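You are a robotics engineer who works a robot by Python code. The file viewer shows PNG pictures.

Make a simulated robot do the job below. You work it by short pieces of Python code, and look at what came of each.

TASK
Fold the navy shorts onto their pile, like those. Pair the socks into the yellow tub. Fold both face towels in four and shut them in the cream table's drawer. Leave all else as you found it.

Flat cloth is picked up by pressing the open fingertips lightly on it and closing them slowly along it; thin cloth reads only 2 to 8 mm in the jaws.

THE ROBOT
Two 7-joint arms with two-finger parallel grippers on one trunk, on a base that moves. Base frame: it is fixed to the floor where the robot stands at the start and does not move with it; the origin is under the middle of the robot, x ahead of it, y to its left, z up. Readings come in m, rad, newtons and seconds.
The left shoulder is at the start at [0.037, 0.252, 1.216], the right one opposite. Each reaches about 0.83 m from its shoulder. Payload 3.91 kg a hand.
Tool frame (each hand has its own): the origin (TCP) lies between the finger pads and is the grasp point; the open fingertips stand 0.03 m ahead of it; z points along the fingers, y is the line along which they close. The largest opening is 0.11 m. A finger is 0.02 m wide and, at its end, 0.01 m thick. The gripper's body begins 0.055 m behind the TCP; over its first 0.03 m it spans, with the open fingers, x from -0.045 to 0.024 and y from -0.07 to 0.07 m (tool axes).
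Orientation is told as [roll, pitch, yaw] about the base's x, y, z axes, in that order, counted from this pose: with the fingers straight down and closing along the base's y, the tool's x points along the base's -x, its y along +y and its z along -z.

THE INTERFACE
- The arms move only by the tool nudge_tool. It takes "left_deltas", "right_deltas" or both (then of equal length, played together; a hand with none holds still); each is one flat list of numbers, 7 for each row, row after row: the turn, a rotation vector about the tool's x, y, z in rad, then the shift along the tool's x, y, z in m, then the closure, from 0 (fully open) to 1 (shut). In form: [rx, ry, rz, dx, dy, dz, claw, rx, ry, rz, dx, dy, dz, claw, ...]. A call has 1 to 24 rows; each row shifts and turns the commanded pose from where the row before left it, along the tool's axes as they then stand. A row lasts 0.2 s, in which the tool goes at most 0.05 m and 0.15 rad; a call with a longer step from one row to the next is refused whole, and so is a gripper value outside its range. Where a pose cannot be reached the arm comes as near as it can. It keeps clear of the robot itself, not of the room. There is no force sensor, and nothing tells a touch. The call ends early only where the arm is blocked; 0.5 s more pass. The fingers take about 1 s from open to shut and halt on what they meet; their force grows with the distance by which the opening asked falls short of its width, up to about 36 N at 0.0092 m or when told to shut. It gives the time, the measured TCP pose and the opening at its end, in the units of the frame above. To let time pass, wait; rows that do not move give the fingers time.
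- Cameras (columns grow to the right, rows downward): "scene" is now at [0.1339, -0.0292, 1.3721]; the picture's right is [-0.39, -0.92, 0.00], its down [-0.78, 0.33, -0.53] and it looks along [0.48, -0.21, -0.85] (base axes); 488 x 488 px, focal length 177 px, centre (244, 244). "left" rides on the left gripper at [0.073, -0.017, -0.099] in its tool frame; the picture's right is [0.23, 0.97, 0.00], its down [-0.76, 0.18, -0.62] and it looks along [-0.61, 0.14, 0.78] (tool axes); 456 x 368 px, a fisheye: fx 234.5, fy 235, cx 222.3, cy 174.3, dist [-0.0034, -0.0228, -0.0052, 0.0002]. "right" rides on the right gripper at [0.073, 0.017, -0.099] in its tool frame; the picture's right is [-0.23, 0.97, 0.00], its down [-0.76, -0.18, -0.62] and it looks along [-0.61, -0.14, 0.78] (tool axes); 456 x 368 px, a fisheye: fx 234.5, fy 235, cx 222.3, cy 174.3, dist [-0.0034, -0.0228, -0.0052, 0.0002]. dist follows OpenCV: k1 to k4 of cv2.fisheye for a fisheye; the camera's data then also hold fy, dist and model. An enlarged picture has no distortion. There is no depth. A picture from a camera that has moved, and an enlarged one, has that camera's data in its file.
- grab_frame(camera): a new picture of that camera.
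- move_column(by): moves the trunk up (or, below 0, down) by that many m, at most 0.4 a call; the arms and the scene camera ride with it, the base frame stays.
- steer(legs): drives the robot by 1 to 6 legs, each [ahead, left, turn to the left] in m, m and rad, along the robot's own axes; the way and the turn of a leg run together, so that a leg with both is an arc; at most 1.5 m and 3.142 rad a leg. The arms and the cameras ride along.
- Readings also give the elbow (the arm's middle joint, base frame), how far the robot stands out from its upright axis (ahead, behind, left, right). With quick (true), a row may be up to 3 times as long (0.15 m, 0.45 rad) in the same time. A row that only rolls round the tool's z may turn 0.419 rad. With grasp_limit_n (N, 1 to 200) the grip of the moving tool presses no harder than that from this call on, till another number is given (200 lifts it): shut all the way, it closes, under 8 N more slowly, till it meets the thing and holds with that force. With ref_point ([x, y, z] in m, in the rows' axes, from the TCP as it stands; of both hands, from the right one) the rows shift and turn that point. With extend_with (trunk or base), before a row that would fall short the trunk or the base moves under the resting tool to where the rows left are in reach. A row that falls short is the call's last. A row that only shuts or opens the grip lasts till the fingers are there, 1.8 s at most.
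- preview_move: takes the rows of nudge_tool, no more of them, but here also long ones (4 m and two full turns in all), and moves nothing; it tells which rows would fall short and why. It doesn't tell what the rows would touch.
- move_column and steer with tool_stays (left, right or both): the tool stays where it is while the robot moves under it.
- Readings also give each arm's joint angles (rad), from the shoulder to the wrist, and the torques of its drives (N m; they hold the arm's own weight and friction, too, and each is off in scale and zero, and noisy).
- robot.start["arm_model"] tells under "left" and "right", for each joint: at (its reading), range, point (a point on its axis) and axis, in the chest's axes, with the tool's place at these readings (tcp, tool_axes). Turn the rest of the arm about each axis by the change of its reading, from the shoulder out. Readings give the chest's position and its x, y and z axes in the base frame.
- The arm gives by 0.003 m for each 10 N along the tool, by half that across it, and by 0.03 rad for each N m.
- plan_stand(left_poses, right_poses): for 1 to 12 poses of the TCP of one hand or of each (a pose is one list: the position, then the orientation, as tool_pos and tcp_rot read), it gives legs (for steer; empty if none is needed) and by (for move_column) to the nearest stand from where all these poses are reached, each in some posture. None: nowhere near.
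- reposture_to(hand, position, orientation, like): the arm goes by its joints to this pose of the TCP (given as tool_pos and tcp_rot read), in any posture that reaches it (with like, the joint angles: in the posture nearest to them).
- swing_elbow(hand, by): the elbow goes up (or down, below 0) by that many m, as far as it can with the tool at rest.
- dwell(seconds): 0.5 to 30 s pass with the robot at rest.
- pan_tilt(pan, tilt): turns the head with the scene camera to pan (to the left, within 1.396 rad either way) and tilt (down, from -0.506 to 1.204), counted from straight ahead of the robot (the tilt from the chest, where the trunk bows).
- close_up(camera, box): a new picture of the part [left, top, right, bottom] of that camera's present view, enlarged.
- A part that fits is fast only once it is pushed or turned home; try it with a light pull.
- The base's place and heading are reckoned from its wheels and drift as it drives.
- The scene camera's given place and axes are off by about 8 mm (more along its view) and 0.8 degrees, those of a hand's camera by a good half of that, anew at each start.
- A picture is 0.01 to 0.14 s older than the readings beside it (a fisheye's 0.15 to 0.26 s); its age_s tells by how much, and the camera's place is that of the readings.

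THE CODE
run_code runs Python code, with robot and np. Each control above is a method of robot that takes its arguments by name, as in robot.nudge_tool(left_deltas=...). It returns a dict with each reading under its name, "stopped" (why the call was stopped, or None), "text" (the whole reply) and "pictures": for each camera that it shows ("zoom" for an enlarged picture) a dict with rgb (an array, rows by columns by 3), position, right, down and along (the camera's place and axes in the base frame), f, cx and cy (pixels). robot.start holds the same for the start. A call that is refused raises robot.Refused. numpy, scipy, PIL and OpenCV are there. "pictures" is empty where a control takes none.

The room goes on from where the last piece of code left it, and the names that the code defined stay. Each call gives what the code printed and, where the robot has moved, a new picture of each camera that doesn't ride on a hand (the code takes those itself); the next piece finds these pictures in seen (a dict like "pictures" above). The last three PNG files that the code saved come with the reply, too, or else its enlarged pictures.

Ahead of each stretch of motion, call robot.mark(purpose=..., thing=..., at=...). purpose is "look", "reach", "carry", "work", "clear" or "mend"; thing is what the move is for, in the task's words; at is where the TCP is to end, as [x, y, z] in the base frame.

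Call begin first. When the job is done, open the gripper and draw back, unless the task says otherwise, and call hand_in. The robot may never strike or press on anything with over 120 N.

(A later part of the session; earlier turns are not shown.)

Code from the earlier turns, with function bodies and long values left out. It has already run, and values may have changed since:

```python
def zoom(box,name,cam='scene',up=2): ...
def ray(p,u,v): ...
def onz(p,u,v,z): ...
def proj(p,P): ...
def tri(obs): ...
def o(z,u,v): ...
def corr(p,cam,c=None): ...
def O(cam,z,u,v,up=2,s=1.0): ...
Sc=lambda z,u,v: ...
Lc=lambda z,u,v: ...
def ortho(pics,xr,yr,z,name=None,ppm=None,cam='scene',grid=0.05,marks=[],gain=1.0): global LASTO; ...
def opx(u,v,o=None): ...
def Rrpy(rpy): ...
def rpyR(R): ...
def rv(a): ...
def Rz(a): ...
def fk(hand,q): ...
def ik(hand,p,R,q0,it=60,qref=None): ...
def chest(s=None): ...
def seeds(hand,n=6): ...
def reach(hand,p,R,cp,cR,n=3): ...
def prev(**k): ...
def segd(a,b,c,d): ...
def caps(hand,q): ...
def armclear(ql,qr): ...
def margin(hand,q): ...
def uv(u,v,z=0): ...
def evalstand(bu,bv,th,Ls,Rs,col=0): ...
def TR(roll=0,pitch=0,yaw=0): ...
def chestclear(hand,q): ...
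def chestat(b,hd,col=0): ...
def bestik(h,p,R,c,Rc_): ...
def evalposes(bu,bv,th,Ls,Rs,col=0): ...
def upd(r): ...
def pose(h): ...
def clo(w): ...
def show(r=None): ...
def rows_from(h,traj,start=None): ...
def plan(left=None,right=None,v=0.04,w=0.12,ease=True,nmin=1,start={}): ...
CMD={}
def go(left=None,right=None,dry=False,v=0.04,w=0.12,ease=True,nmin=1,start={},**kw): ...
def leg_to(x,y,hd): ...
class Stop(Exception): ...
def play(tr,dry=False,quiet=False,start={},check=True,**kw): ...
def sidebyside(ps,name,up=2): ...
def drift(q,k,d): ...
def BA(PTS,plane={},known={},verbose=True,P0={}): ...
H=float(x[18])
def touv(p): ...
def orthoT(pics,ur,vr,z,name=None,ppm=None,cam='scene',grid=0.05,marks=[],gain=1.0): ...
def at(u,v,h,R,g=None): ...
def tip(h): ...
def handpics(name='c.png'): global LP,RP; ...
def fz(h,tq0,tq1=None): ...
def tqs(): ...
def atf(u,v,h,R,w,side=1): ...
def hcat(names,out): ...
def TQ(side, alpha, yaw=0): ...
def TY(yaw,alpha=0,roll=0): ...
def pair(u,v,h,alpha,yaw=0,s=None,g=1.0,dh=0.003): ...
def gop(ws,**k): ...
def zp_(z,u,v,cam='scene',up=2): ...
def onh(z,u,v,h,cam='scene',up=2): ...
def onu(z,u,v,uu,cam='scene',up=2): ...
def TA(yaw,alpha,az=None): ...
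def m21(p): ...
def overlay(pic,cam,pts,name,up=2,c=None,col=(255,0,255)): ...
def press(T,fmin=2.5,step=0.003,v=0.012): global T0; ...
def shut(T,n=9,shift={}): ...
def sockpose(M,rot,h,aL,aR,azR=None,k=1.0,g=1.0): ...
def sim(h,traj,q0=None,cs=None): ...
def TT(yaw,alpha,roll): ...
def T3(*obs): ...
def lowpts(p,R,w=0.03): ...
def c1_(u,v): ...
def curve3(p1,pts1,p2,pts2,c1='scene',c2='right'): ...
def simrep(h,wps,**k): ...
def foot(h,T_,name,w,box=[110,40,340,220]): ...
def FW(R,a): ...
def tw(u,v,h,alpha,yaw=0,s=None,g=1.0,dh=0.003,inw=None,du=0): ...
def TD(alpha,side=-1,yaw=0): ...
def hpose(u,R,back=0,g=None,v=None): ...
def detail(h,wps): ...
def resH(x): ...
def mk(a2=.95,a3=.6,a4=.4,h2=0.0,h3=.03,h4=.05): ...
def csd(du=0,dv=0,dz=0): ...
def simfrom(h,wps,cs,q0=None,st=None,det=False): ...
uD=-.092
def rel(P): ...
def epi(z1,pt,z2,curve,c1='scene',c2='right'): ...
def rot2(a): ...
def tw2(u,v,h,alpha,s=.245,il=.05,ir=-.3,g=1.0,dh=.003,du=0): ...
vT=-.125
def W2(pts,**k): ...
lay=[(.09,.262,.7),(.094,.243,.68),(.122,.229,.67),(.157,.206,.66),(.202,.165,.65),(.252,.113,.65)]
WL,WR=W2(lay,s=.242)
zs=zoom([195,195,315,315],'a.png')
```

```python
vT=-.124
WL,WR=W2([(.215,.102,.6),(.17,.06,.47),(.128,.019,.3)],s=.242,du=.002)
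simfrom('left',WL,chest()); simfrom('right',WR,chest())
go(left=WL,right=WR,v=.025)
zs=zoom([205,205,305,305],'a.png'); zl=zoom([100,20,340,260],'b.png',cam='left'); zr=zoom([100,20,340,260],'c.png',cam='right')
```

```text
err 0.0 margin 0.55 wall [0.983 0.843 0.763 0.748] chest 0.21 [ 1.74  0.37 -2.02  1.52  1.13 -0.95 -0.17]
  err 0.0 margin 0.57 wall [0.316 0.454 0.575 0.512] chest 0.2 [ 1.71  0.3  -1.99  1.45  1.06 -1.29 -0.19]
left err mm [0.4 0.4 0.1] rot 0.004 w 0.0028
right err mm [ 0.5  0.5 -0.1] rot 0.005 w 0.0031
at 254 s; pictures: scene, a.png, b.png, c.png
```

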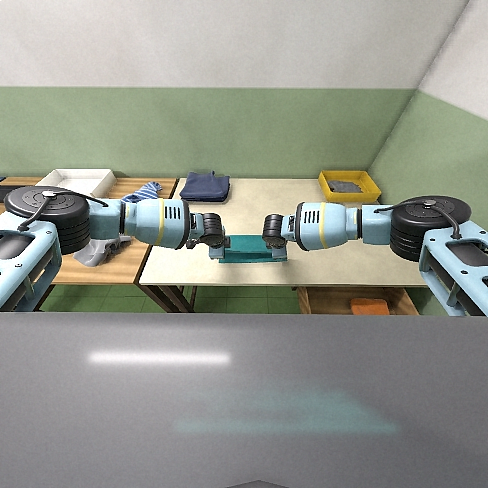

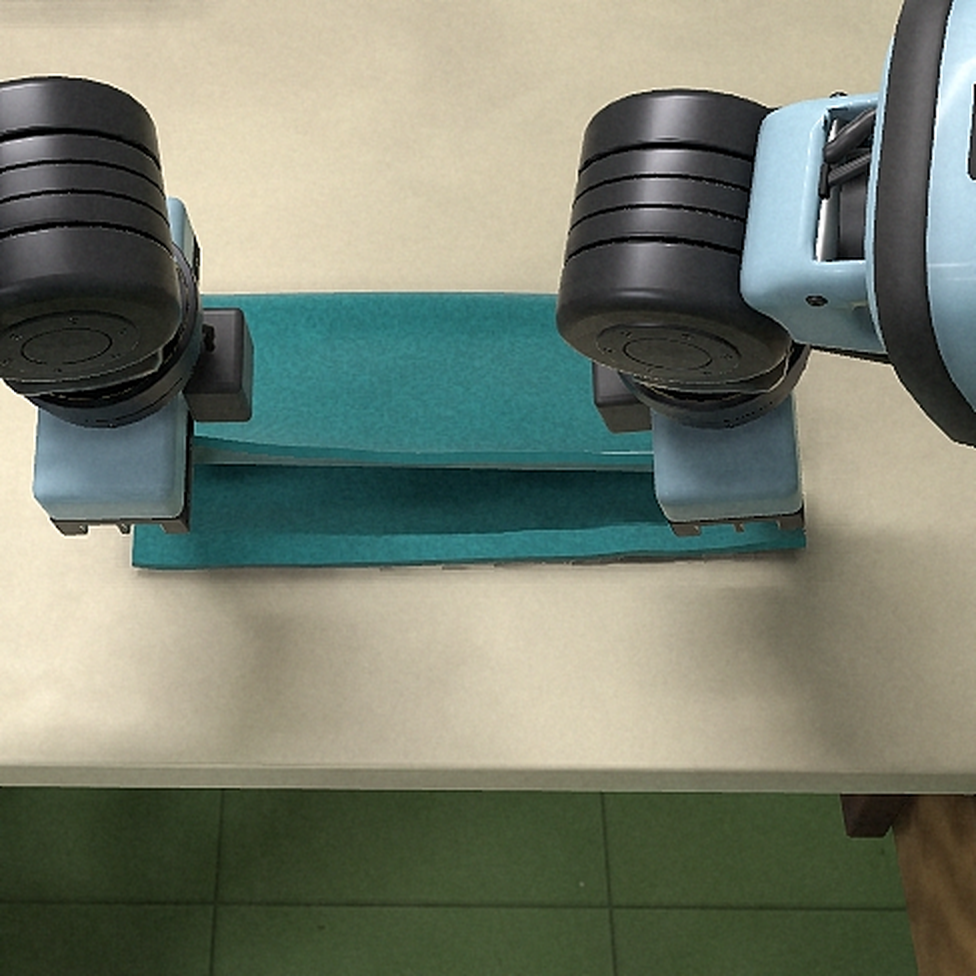

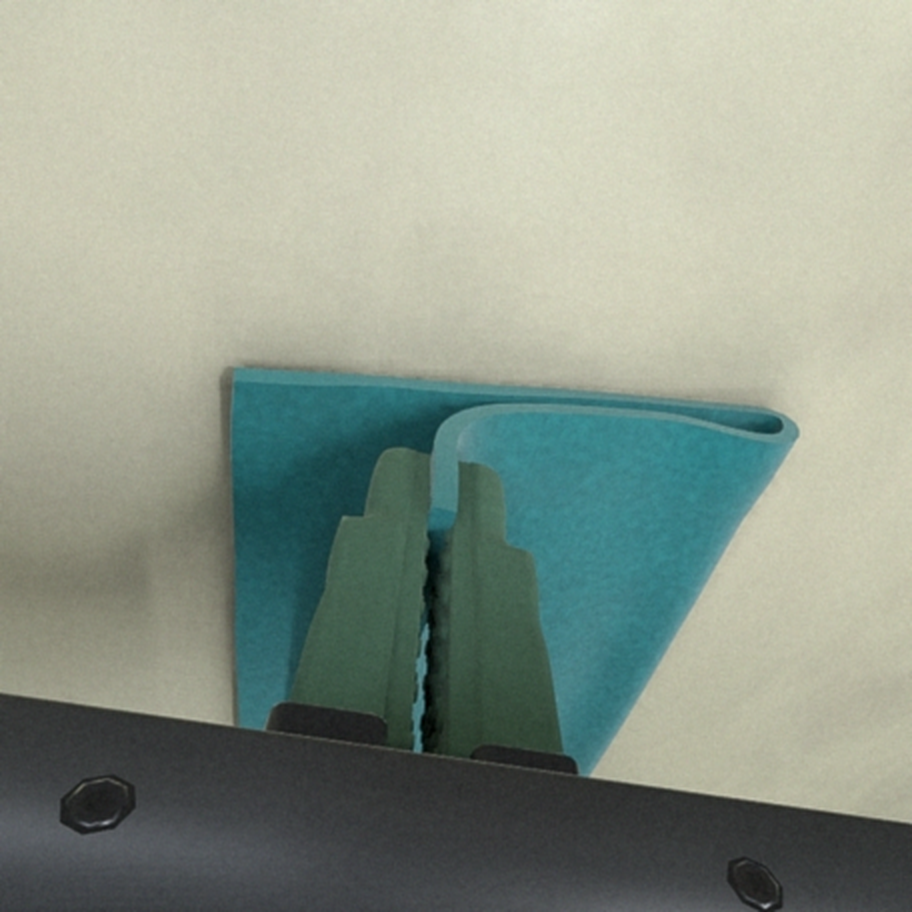

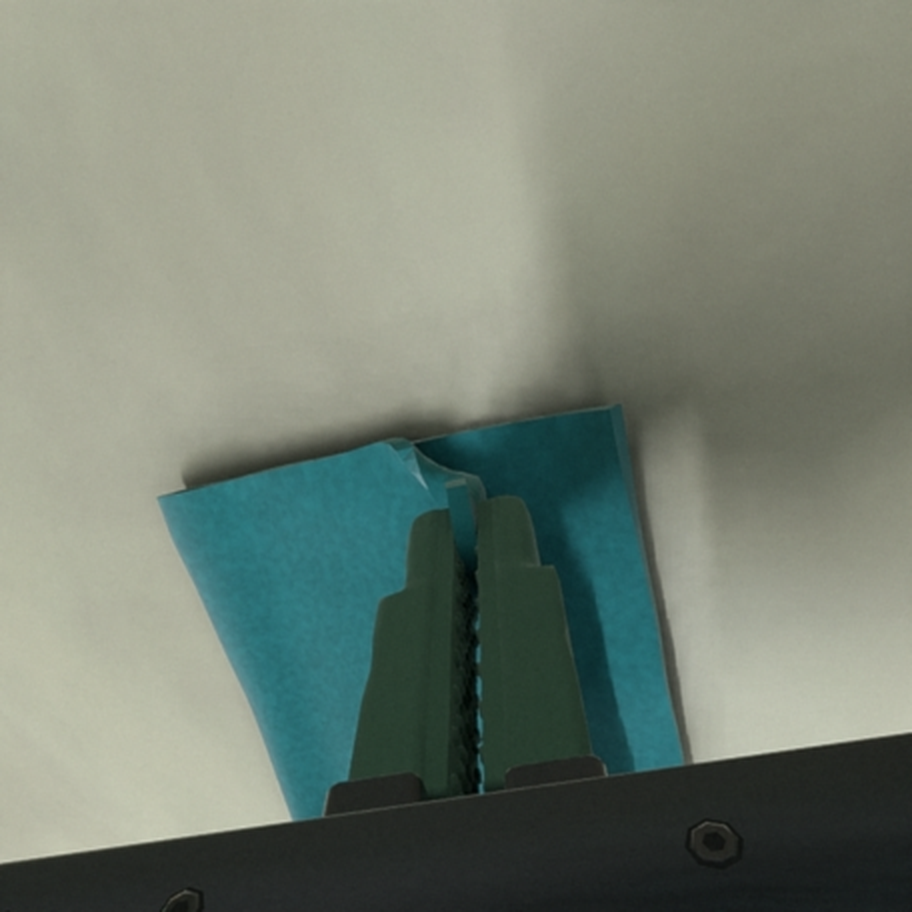

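```python
print('L',onh(zl,234,374,.003,'left'),onh(zl,797,430,.008,'left'),onh(zl,520,410,.012,'left'))
print('R',onh(zr,620,405,.005,'right'),onh(zr,160,497,.009,'right'))
print('S',onh(zs,133,567,.003),onh(zs,805,546,.005),onh(zs,210,295,.01),onh(zs,550,293,.01))
print(tip('left'),tip('right'))
```

```text
L [0.0898 0.0126 0.003 ] [0.231  0.0145 0.008 ] [0.148  0.0148 0.012 ]
R [ 0.0946 -0.261   0.005 ] [ 0.231  -0.2594  0.009 ]
S [0.0921 0.0094 0.003 ] [ 0.0992 -0.2664  0.005 ] [ 0.2319 -0.0153  0.01  ] [ 0.2322 -0.1701  0.01  ]
[ 0.12925756 -0.0024552   0.01762149] [ 0.12760515 -0.24444131  0.0204251 ]
at 254 s; pictures: none, as the robot has not moved
```

```python
def W3(ul,ur,h,a,g,s=.242): 
    return tw2((ul+ur)/2,vT,h,a,s=s,g=g,du=ul-ur)
P=[W3(.119,.125,.018,.3,1.0),W3(.109,.114,.019,.3,clo(.022)),W3(.098,.103,.021,.3,clo(.042)),W3(.083,.088,.034,.3,clo(.046))]
robot.mark(purpose='clear',thing='teal face towel',at=[float(x) for x in P[-1][1][0]])
WL=[a[0] for a in P]; WR=[a[1] for a in P]
go(left=WL,right=WR,v=.011,nmin=6,ease=False)
zs=zoom([205,205,305,305],'a.png'); zl=zoom([100,20,340,260],'b.png',cam='left'); zr=zoom([100,20,340,260],'c.png',cam='right')
```

```text
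left err mm [ 0.2  0.6 -0.2] rot 0.007 w 0.0459
right err mm [-0.6 -0.7 -1. ] rot 0.004 w 0.0456
at 256 s; pictures: scene, a.png, b.png, c.png
```

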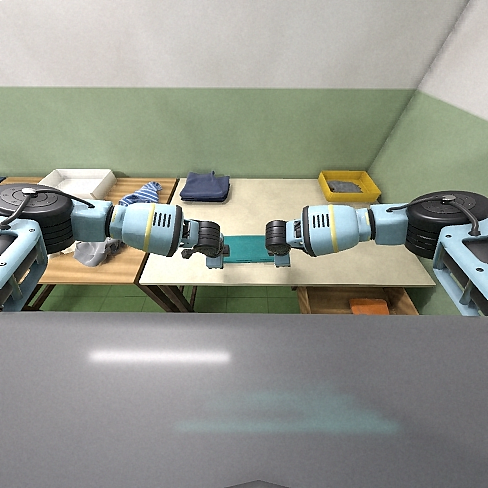

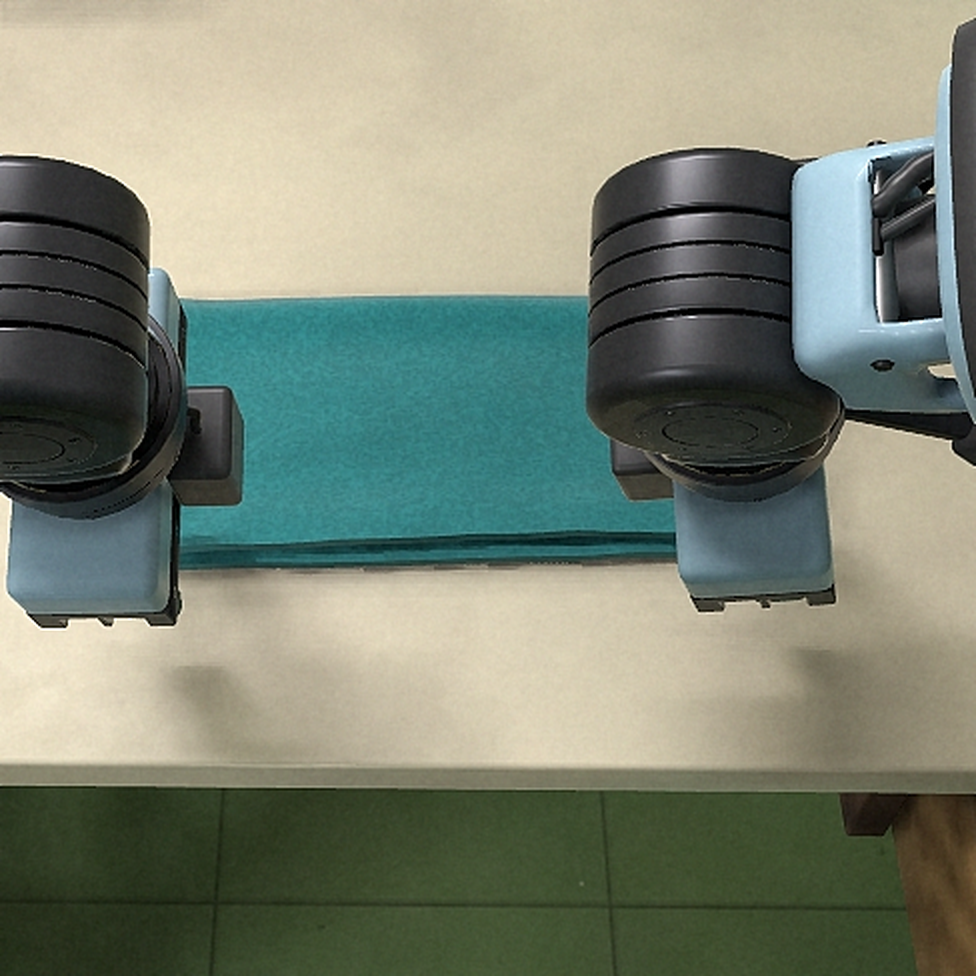

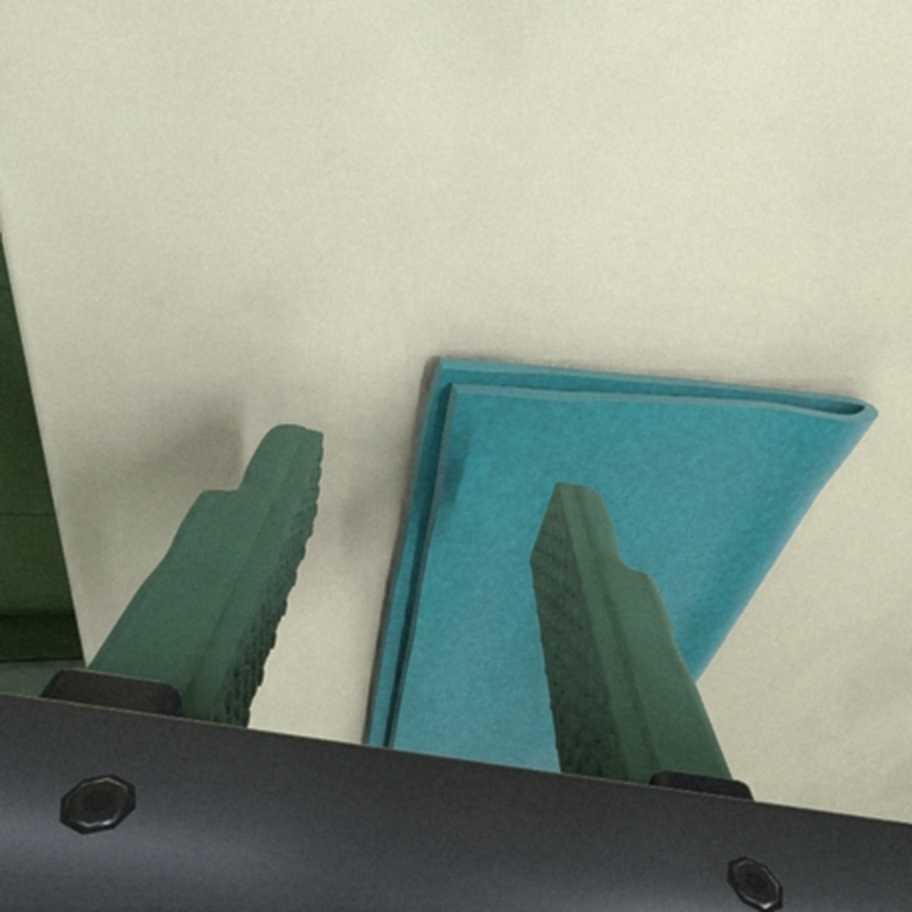

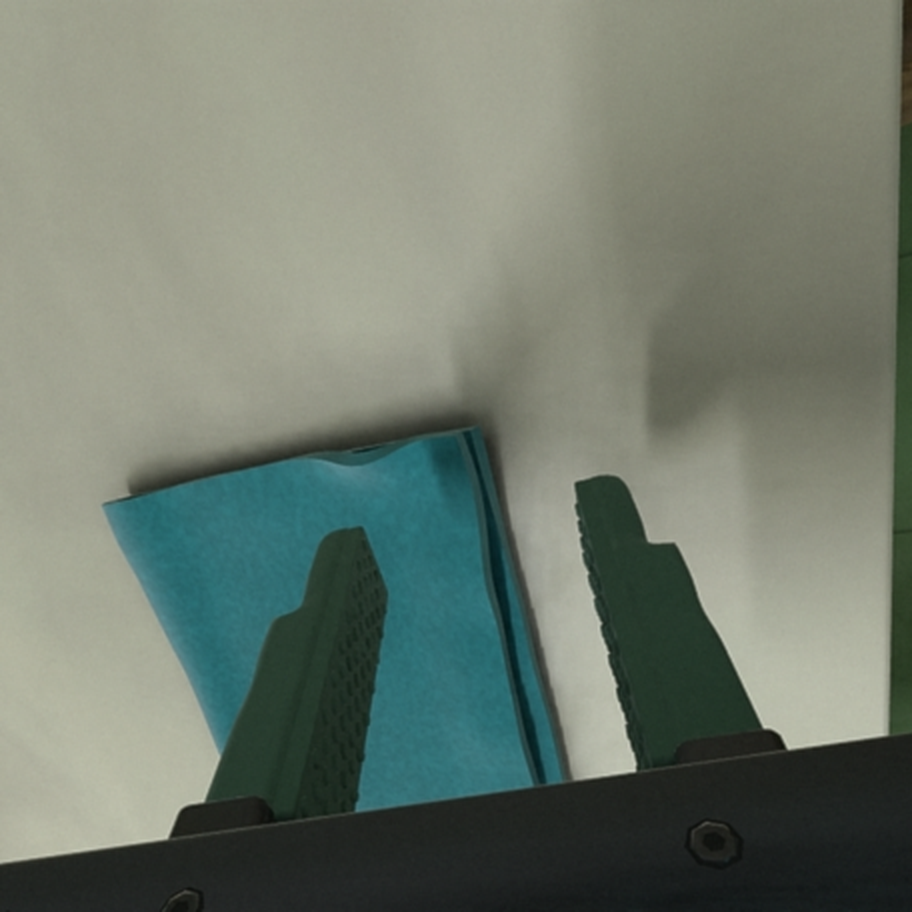

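```python
gT=(.162,-.121); RM=TA(0,.12)
WRa=[at(.10,-.215,.065,FW(TA(1.05,-.15),.25),clo(.055)),at(.15,-.14,.055,TA(.2,.14,0),clo(.06)),at(*gT,.024,RM)]
WLa=[at(.075,.03,.07,FW(TA(-np.pi/2,.1),.3)),at(.06,.10,.11,TA(-1.5,.38,-.4)),at(.05,.13,.12,TA(-1.45,.4,-.4))]
q,s=simfrom('right',WRa,chest()); simfrom('left',WLa,chest())
cT1=[at(*gT,0,RM),at(.16,-.123,.07,RM),at(.12,-.135,.15,TA(0,.15)),at(0.0,-.17,.155,TT(0,.1,-.05)),at(-.08,-.205,.125,TT(0,.03,-.05)),at(uD,-.235,.05,TT(0,0,.05))]
cT2=[at(uD,-.28,.025,TT(0,0,.2)),at(uD,-.335,.015,TT(0,0,.35)),at(uD,-.385,-.012,TT(0,0,.48)),at(uD,-.425,-.06,TT(0,0,.52)),at(uD,-.452,-.103,TT(0,0,.52))]
q,s=simfrom('right',cT1,chest(),q,s,det=True); q,s=simfrom('right',cT2,chest(),q,s,det=True)
```

```text
err 0.0 margin 0.47 wall [0.289 0.439 0.569 0.512] chest 0.17 [ 1.55  0.07 -1.65  0.97  1.26 -1.25  0.96]
  err 0.0 margin 0.37 wall [1.025 0.87  0.78  0.763] chest 0.2 [ 1.96  0.98 -2.05  2.14  1.04 -0.96 -0.07]
[ 0.16 -0.12  0.  ] 0.0 [ 1.52  0.04 -1.66  0.91  1.25 -1.2   0.93] [-0.07 -0.33  0.31] 0.17
[ 0.16 -0.12  0.03] 0.0 [ 1.56  0.07 -1.65  0.99  1.26 -1.25  0.96] [-0.07 -0.34  0.33] 0.18
[ 0.16 -0.12  0.07] 0.0 [ 1.63  0.12 -1.62  1.1   1.29 -1.33  1.  ] [-0.06 -0.36  0.35] 0.18
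[ 0.15 -0.13  0.11] 0.0 [ 1.69  0.18 -1.6   1.25  1.31 -1.39  1.08] [-0.06 -0.38  0.37] 0.19
[ 0.13 -0.13  0.15] 0.0 [ 1.74  0.25 -1.58  1.42  1.32 -1.45  1.16] [-0.06 -0.4   0.39] 0.2
[ 0.1  -0.14  0.15] 0.0 [ 1.74  0.3  -1.59  1.55  1.32 -1.48  1.24] [-0.06 -0.42  0.39] 0.19
[ 0.06 -0.15  0.15] 0.0 [ 1.75  0.36 -1.59  1.71  1.32 -1.52  1.34] [-0.07 -0.44  0.39] 0.19
[ 0.02 -0.16  0.15] 0.0 [ 1.74  0.42 -1.6   1.87  1.32 -1.55  1.45] [-0.07 -0.45  0.39] 0.18
[-0.02 -0.18  0.15] 0.0 [ 1.74  0.47 -1.61  2.01  1.33 -1.58  1.53] [-0.08 -0.47  0.39] 0.16
[-0.06 -0.19  0.14] 0.0 [ 1.71  0.52 -1.63  2.14  1.32 -1.58  1.61] [-0.09 -0.49  0.38] 0.14
[-0.08 -0.21  0.12] 0.0 [ 1.67  0.57 -1.66  2.21  1.29 -1.56  1.63] [-0.1  -0.5   0.37] 0.13
[-0.09 -0.22  0.1 ] 0.0 [ 1.61  0.65 -1.7   2.23  1.22 -1.48  1.59] [-0.11 -0.52  0.35] 0.13
[-0.09 -0.23  0.07] 0.0 [ 1.55  0.7  -1.73  2.22  1.15 -1.4   1.54] [-0.13 -0.54  0.34] 0.14
[-0.09 -0.23  0.05] 0.0 [ 1.52  0.73 -1.75  2.2   1.11 -1.35  1.51] [-0.14 -0.54  0.33] 0.14
  err 0.0 margin 0.28 wall [0.192 0.364 0.509 0.496] chest 0.13 [ 1.52  0.73 -1.75  2.2   1.11 -1.35  1.51]
[-0.09 -0.25  0.04] 0.0 [ 1.49  0.81 -1.75  2.2   1.09 -1.26  1.44] [-0.16 -0.57  0.33] 0.15
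[-0.09 -0.28  0.02] 0.0 [ 1.45  0.96 -1.76  2.19  1.11 -1.09  1.28] [-0.2  -0.6   0.34] 0.16
[-0.09 -0.32  0.02] 0.0 [ 1.42  1.11 -1.76  2.15  1.21 -0.94  1.07] [-0.23 -0.63  0.35] 0.18
[-0.09 -0.35  0.01] 0.0 [ 1.4   1.21 -1.77  2.08  1.37 -0.81  0.81] [-0.26 -0.64  0.36] 0.21
[-0.09 -0.38 -0.01] 0.0 [ 1.35  1.26 -1.78  1.97  1.58 -0.71  0.51] [-0.28 -0.65  0.36] 0.25
[-0.09 -0.41 -0.04] 0.0 [ 1.3   1.26 -1.78  1.85  1.74 -0.66  0.29] [-0.28 -0.65  0.36] 0.27
[-0.09 -0.43 -0.07] 0.0 [ 1.22  1.23 -1.77  1.71  1.9  -0.63  0.07] [-0.28 -0.65  0.34] 0.3
[-0.09 -0.44 -0.09] 0.0 [ 1.17  1.2  -1.76  1.6   1.99 -0.62 -0.06] [-0.28 -0.64  0.33] 0.31
[-0.09 -0.45 -0.1 ] 0.0 [ 1.14  1.17 -1.74  1.54  2.04 -0.62 -0.12] [-0.28 -0.64  0.32] 0.32
  err 0.0 margin 0.31 wall [0.086 0.141 0.194 0.248] chest 0.15 [ 1.14  1.17 -1.74  1.54  2.04 -0.62 -0.12]
at 256 s; pictures: none, as the robot has not moved
```

```python
robot.mark(purpose='reach',thing='teal face towel',at=[float(x) for x in at(*gT,0,RM)[0]])
go(left=WLa,right=WRa,v=.04,w=.14)
zf=foot('right',[*gT,0.004,RM],'a.png',.06,box=[60,0,400,340])
zo=zoom([205,205,300,300],'b.png')
```

```text
left err mm [ 0.  -0.4  0.4] rot 0.001 w 0.0459
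right err mm [ 0.9 -0.1  0.8] rot 0.004 w 0.0598
at 259 s; pictures: scene, a.png, b.png
```

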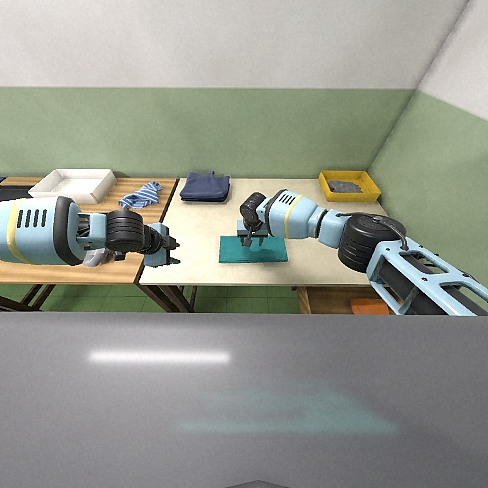

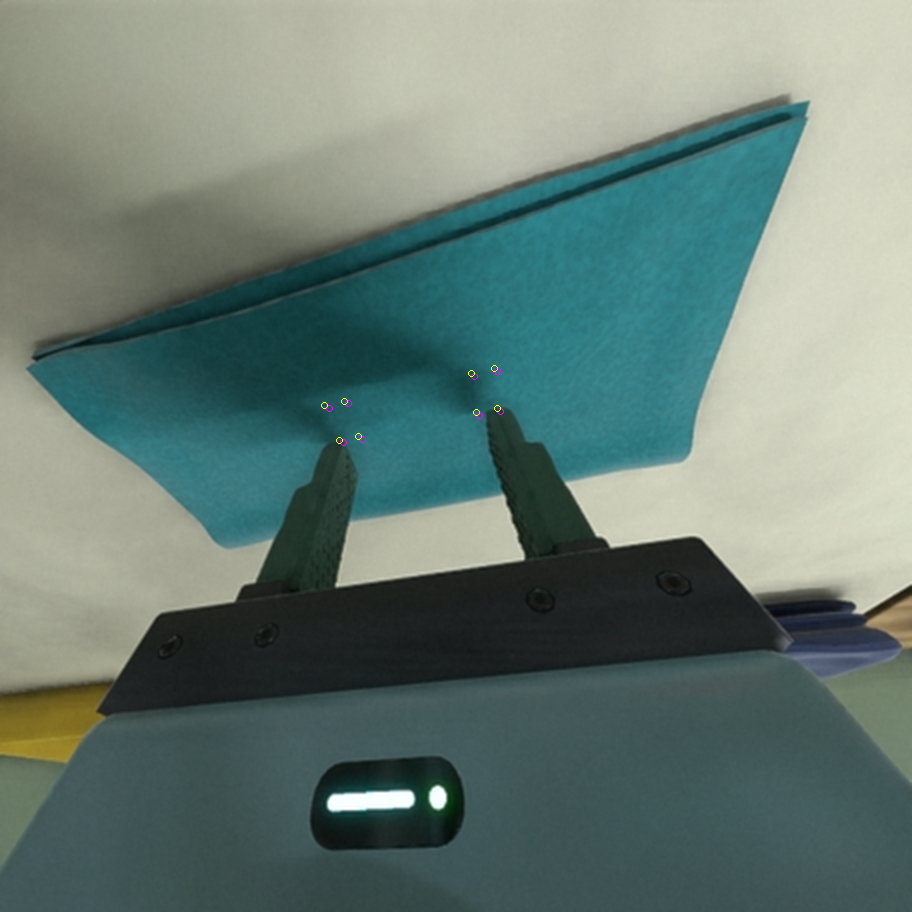

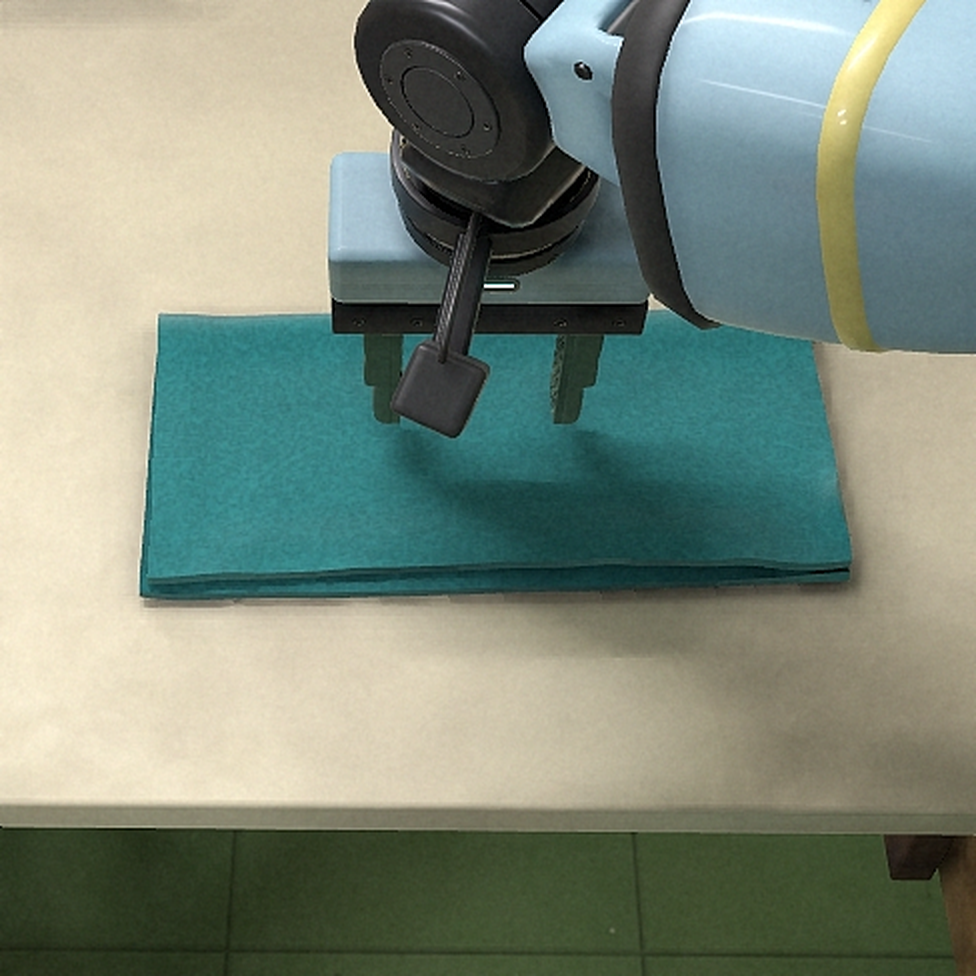

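```python
C=np.array([onh(zf,*p,h,'right') for p,h in [((808,102),.003),((33,355),.004),((225,547),.008),((690,458),.008)]]); print(C,C.mean(0))
gT=(float(C[:,0].mean())+.001,float(C[:,1].mean())+.003)
T=press({'right':[*gT,0.0,RM]})
robot.mark(purpose='work',thing='teal face towel (second fold)',at=[float(x) for x in at(*T['right'])[0]])
shut(T,n=10); show()
zf=zoom([60,0,400,340],'a.png',cam='right')
zo=zoom([205,205,300,300],'b.png')
```

```text
[[ 0.0904  0.0101  0.003 ]
 [ 0.0987 -0.271   0.004 ]
 [ 0.2387 -0.2751  0.008 ]
 [ 0.227   0.0199  0.008 ]] [ 0.1637   -0.129025  0.00575 ]
right h 0.0 lag 0.002 F [-0.1  0.2  6.7]
right err mm [0.5 0.4 3.3] rot 0.004 w 0.0087
t 264.8 stop None base [0.1407, 0.2946, -0.11] chest [0.1589, 0.2924, 1.2218]
  left [0.6127, 0.4739, 0.9331] [0.352, -0.195, -1.578] w 0.0459 q [1.957, 0.981, -2.039, 2.147, 1.038, -0.958, -0.077] tq [13.91, -0.75, 6.04, -0.13, -0.26, -0.05, 0.09]
  right [0.7115, 0.2041, 0.8179] [0.003, -0.119, -0.094] w 0.0087 q [1.518, 0.047, -1.646, 0.904, 1.248, -1.21, 0.913] tq [15.61, -2.18, 5.69, 1.11, 0.12, 0.34, 0.06]
at 265 s; pictures: scene, a.png, b.png
```

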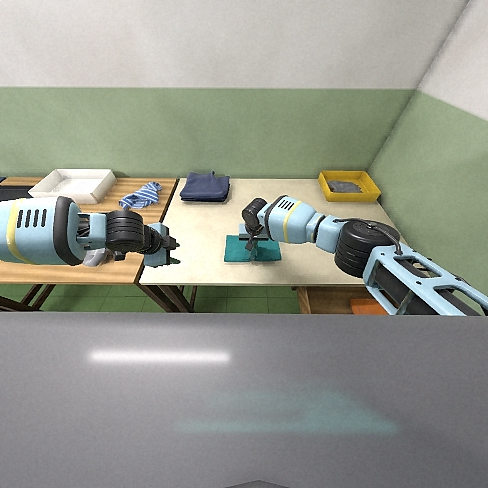

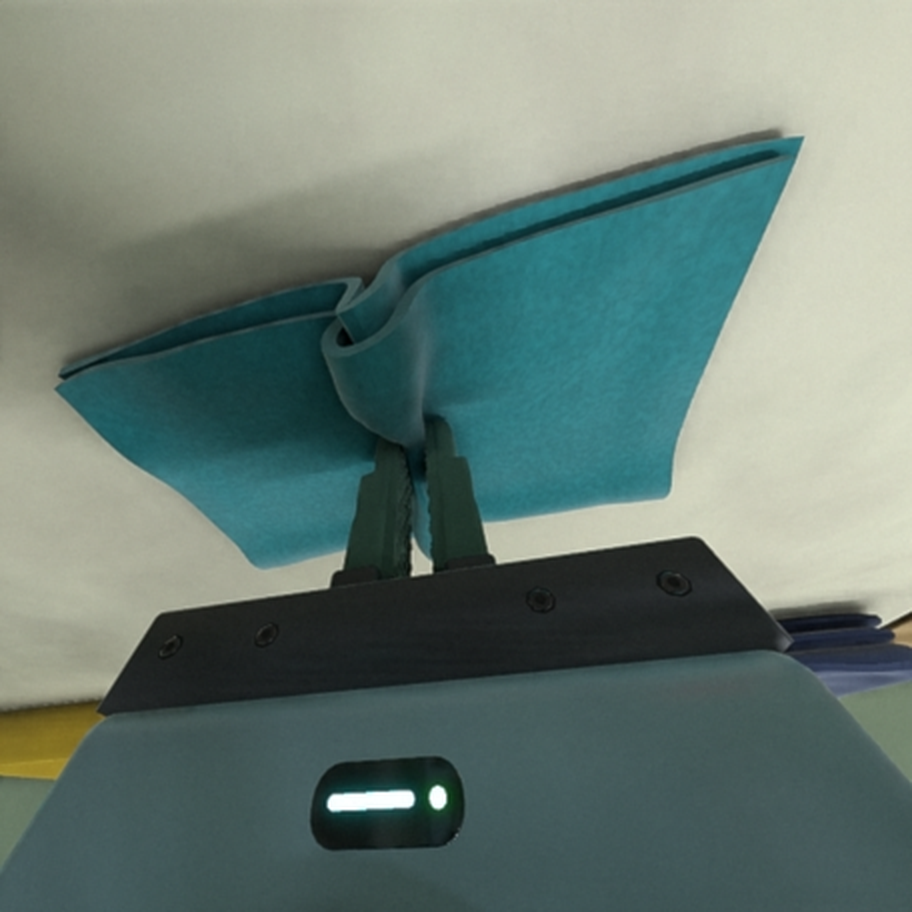

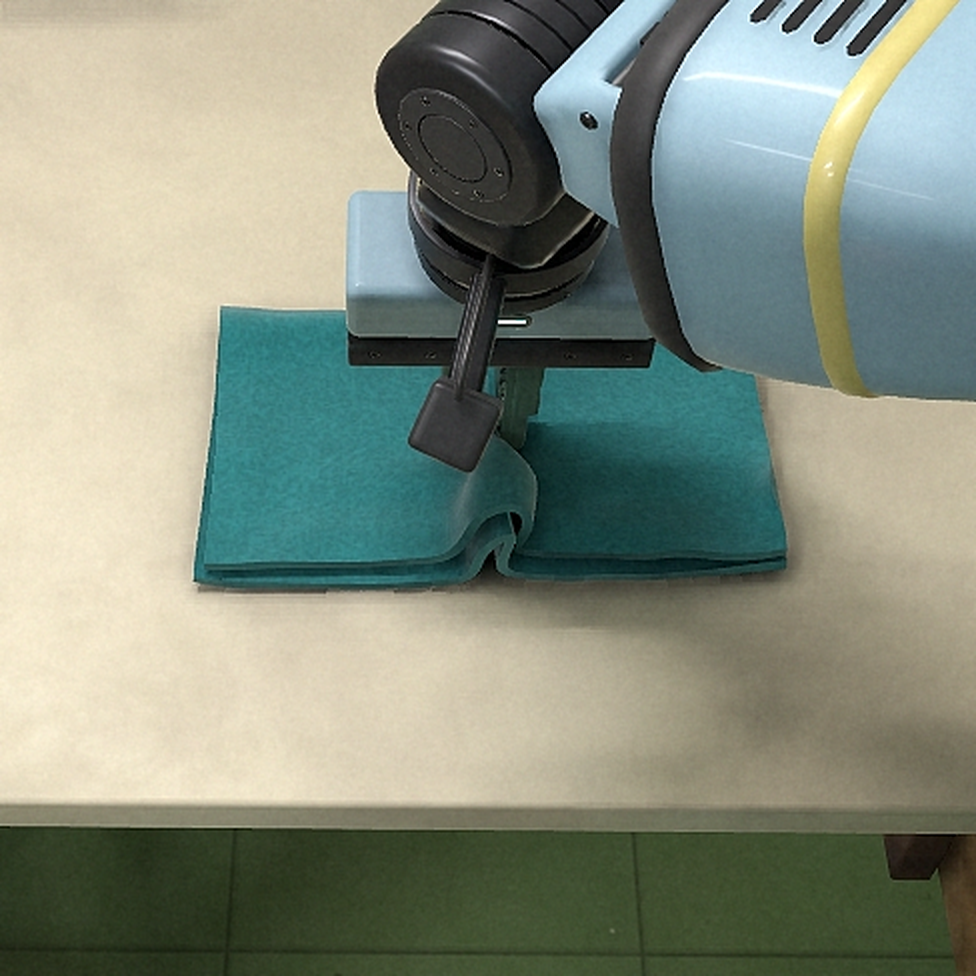

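```python
cT1=[at(.163,-.126,.07,RM),at(.125,-.135,.15,TA(0,.15)),at(0.0,-.17,.155,TT(0,.1,-.05)),at(-.08,-.205,.125,TT(0,.03,-.05)),at(uD,-.235,.05,TT(0,0,.05))]
robot.mark(purpose='carry',thing='teal face towel',at=[float(x) for x in cT2[-1][0]])
go(right=cT1,v=.035,start={'right':CMD['right']})
show(); zf=zoom([60,0,400,340],'a.png',cam='right'); zo=zoom([250,230,390,370],'b.png'); handpics()
```

```text
right err mm [-0.4  0.2 -0.7] rot 0.001 w 0.0084
t 268.2 stop None base [0.1407, 0.2946, -0.11] chest [0.1593, 0.2924, 1.2218]
  left [0.6133, 0.4739, 0.9332] [0.352, -0.195, -1.578] w 0.0459 q [1.955, 0.981, -2.039, 2.147, 1.038, -0.958, -0.077] tq [13.38, -1.22, 5.92, -0.36, -0.28, -0.02, 0.11]
  right [0.4484, 0.1172, 0.8641] [0.051, 0.0, -0.093] w 0.0084 q [1.518, 0.724, -1.752, 2.196, 1.114, -1.351, 1.513] tq [12.79, 2.64, 8.43, 3.75, 0.01, 0.28, -0.01]
at 269 s; pictures: scene, a.png, b.png, c.png
```

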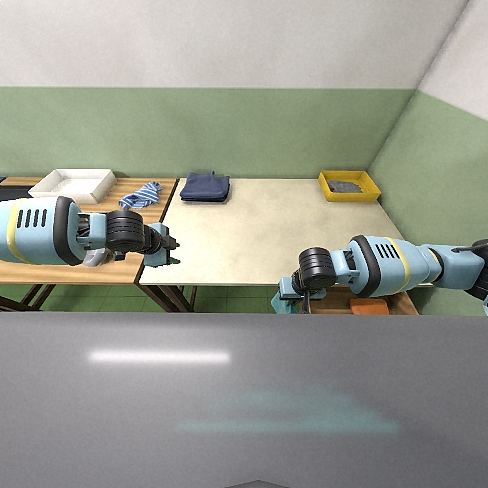

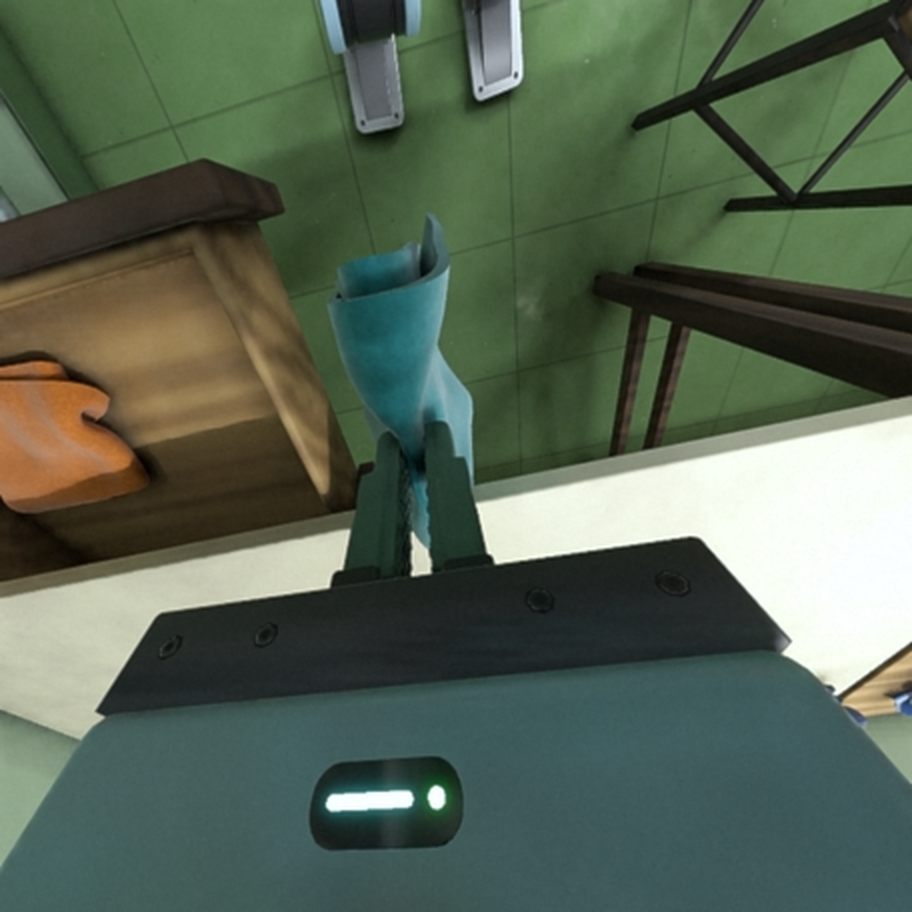

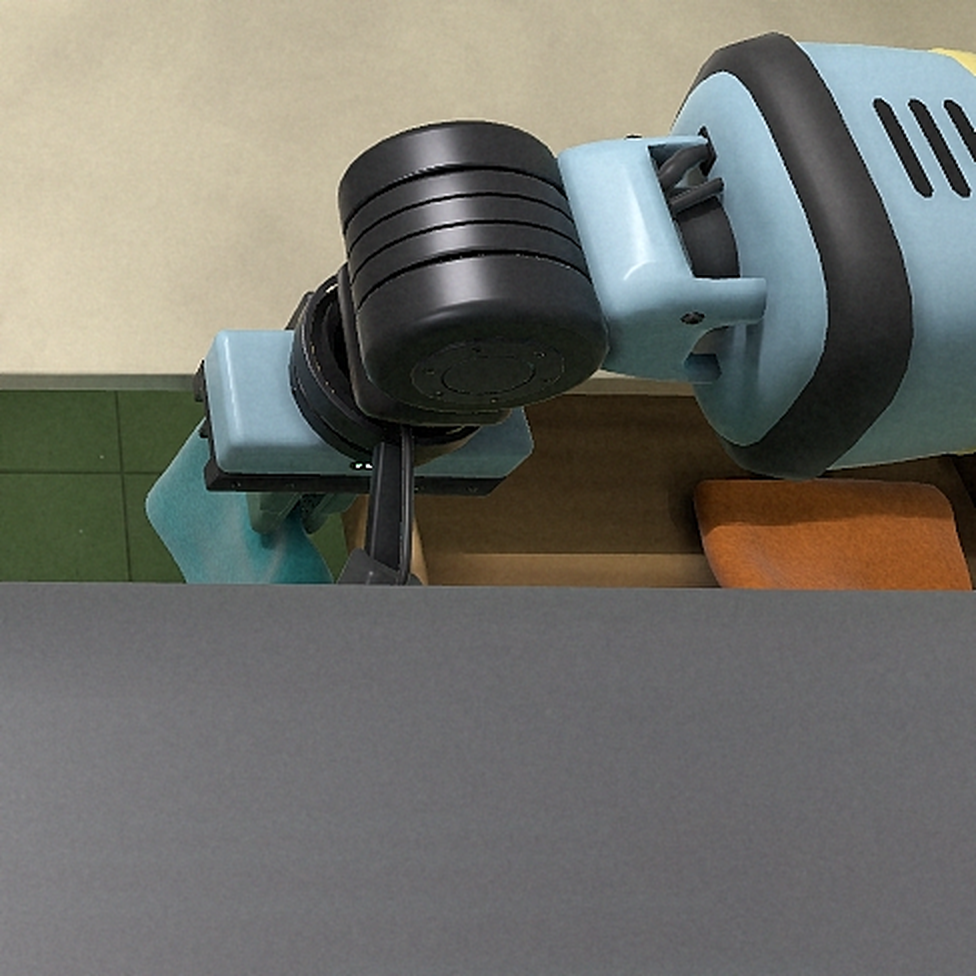

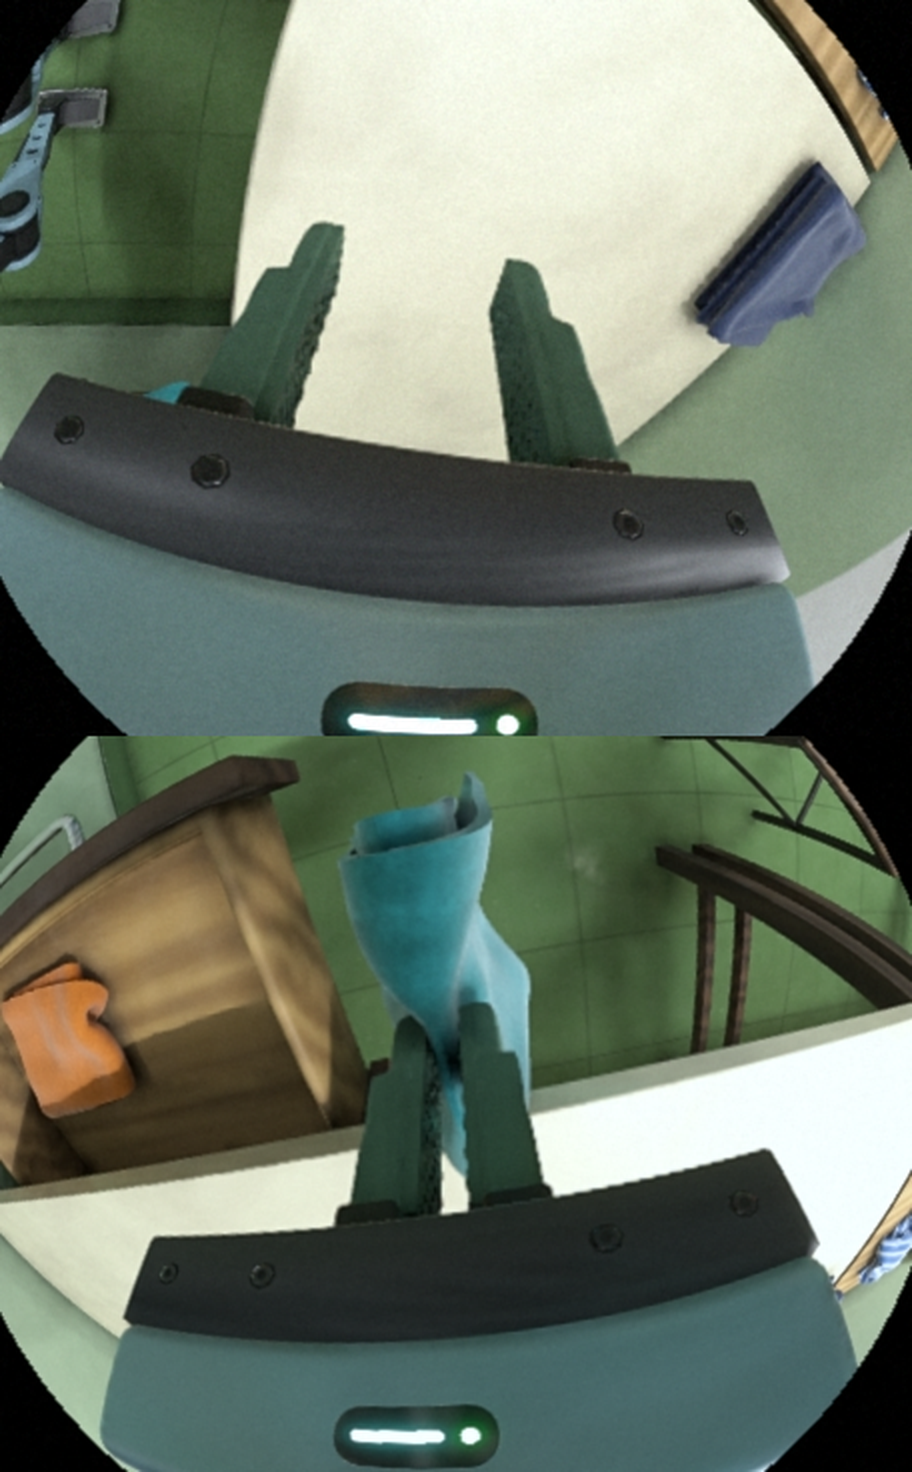

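```python
for h in(-.05,-.07): print(onh(zf,430,213,h,'right'),onh(zf,337,270,h,'right'))
print('ridge near',onh(zf,330,303,.06,'right'),onh(zf,440,275,.04,'right'),'far',onh(zf,428,548,.05,'right'),onh(zf,470,400,-.07,'right'))
for h in(-.035,-.045): print('wall top',onh(zf,197,232,h,'right'),onh(zf,328,508,h,'right'),'panel',onh(zf,215,208,h+.005,'right'))
z7=zoom([0,90,110,200],'a.png',cam='right')
```

```text
[-0.1666 -0.2051 -0.05  ] [-0.1534 -0.2625 -0.05  ]
[-0.1664 -0.2034 -0.07  ] [-0.1521 -0.2658 -0.07  ]
ridge near [-0.1529 -0.2498  0.06  ] [-0.1496 -0.2127  0.04  ] far [-0.0187 -0.2447  0.05  ] [-0.0445 -0.1952 -0.07  ]
wall top [-0.1858 -0.3219 -0.035 ] [ 0.006  -0.3295 -0.035 ] panel [-0.1916 -0.3061 -0.03  ]
wall top [-0.1866 -0.3265 -0.045 ] [ 0.0141 -0.3344 -0.045 ] panel [-0.1927 -0.3099 -0.04  ]
at 269 s; pictures: a.png
```

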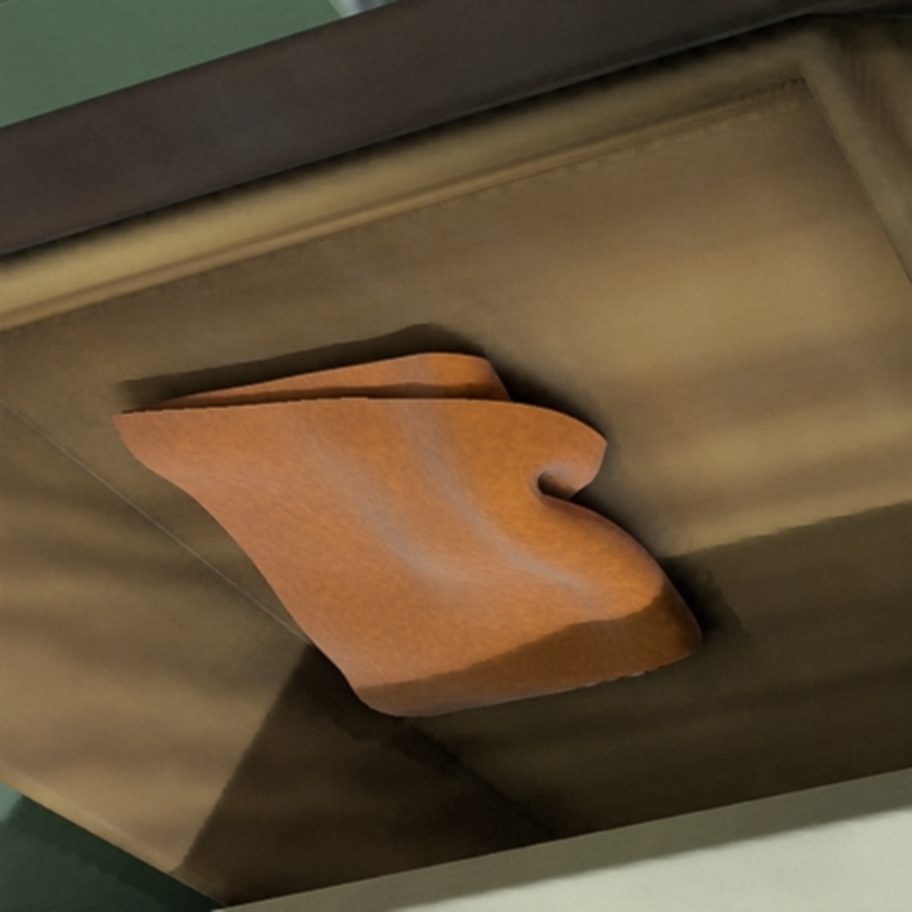

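```python
uE=-.090
cT2=[at(uE,-.28,.025,TT(0,0,.2)),at(uE,-.335,.015,TT(0,0,.35)),at(uE,-.387,-.014,TT(0,0,.48)),at(uE,-.43,-.062,TT(0,0,.52)),at(uE,-.462,-.105,TT(0,0,.52))]
go(right=cT2,v=.028,w=.1)
show(); zf=zoom([100,10,380,290],'a.png',cam='right'); zo=zoom([280,250,400,370],'b.png'); handpics()
```

```text
right err mm [-0.3  0.3 -0.7] rot 0.005 w 0.0081
t 271.5 stop None base [0.1407, 0.2946, -0.11] chest [0.159, 0.2923, 1.2223]
  left [0.6133, 0.4738, 0.933] [0.352, -0.195, -1.578] w 0.0459 q [1.953, 0.979, -2.04, 2.143, 1.037, -0.956, -0.077] tq [14.15, -0.75, 6.06, -0.17, -0.24, 0.0, 0.09]
  right [0.4284, -0.1223, 0.7052] [0.522, -0.005, -0.093] w 0.0081 q [1.107, 1.171, -1.712, 1.504, 2.065, -0.635, -0.175] tq [9.97, 13.35, 6.34, 1.87, 0.33, 0.05, 0.01]
at 272 s; pictures: scene, a.png, b.png, c.png
```

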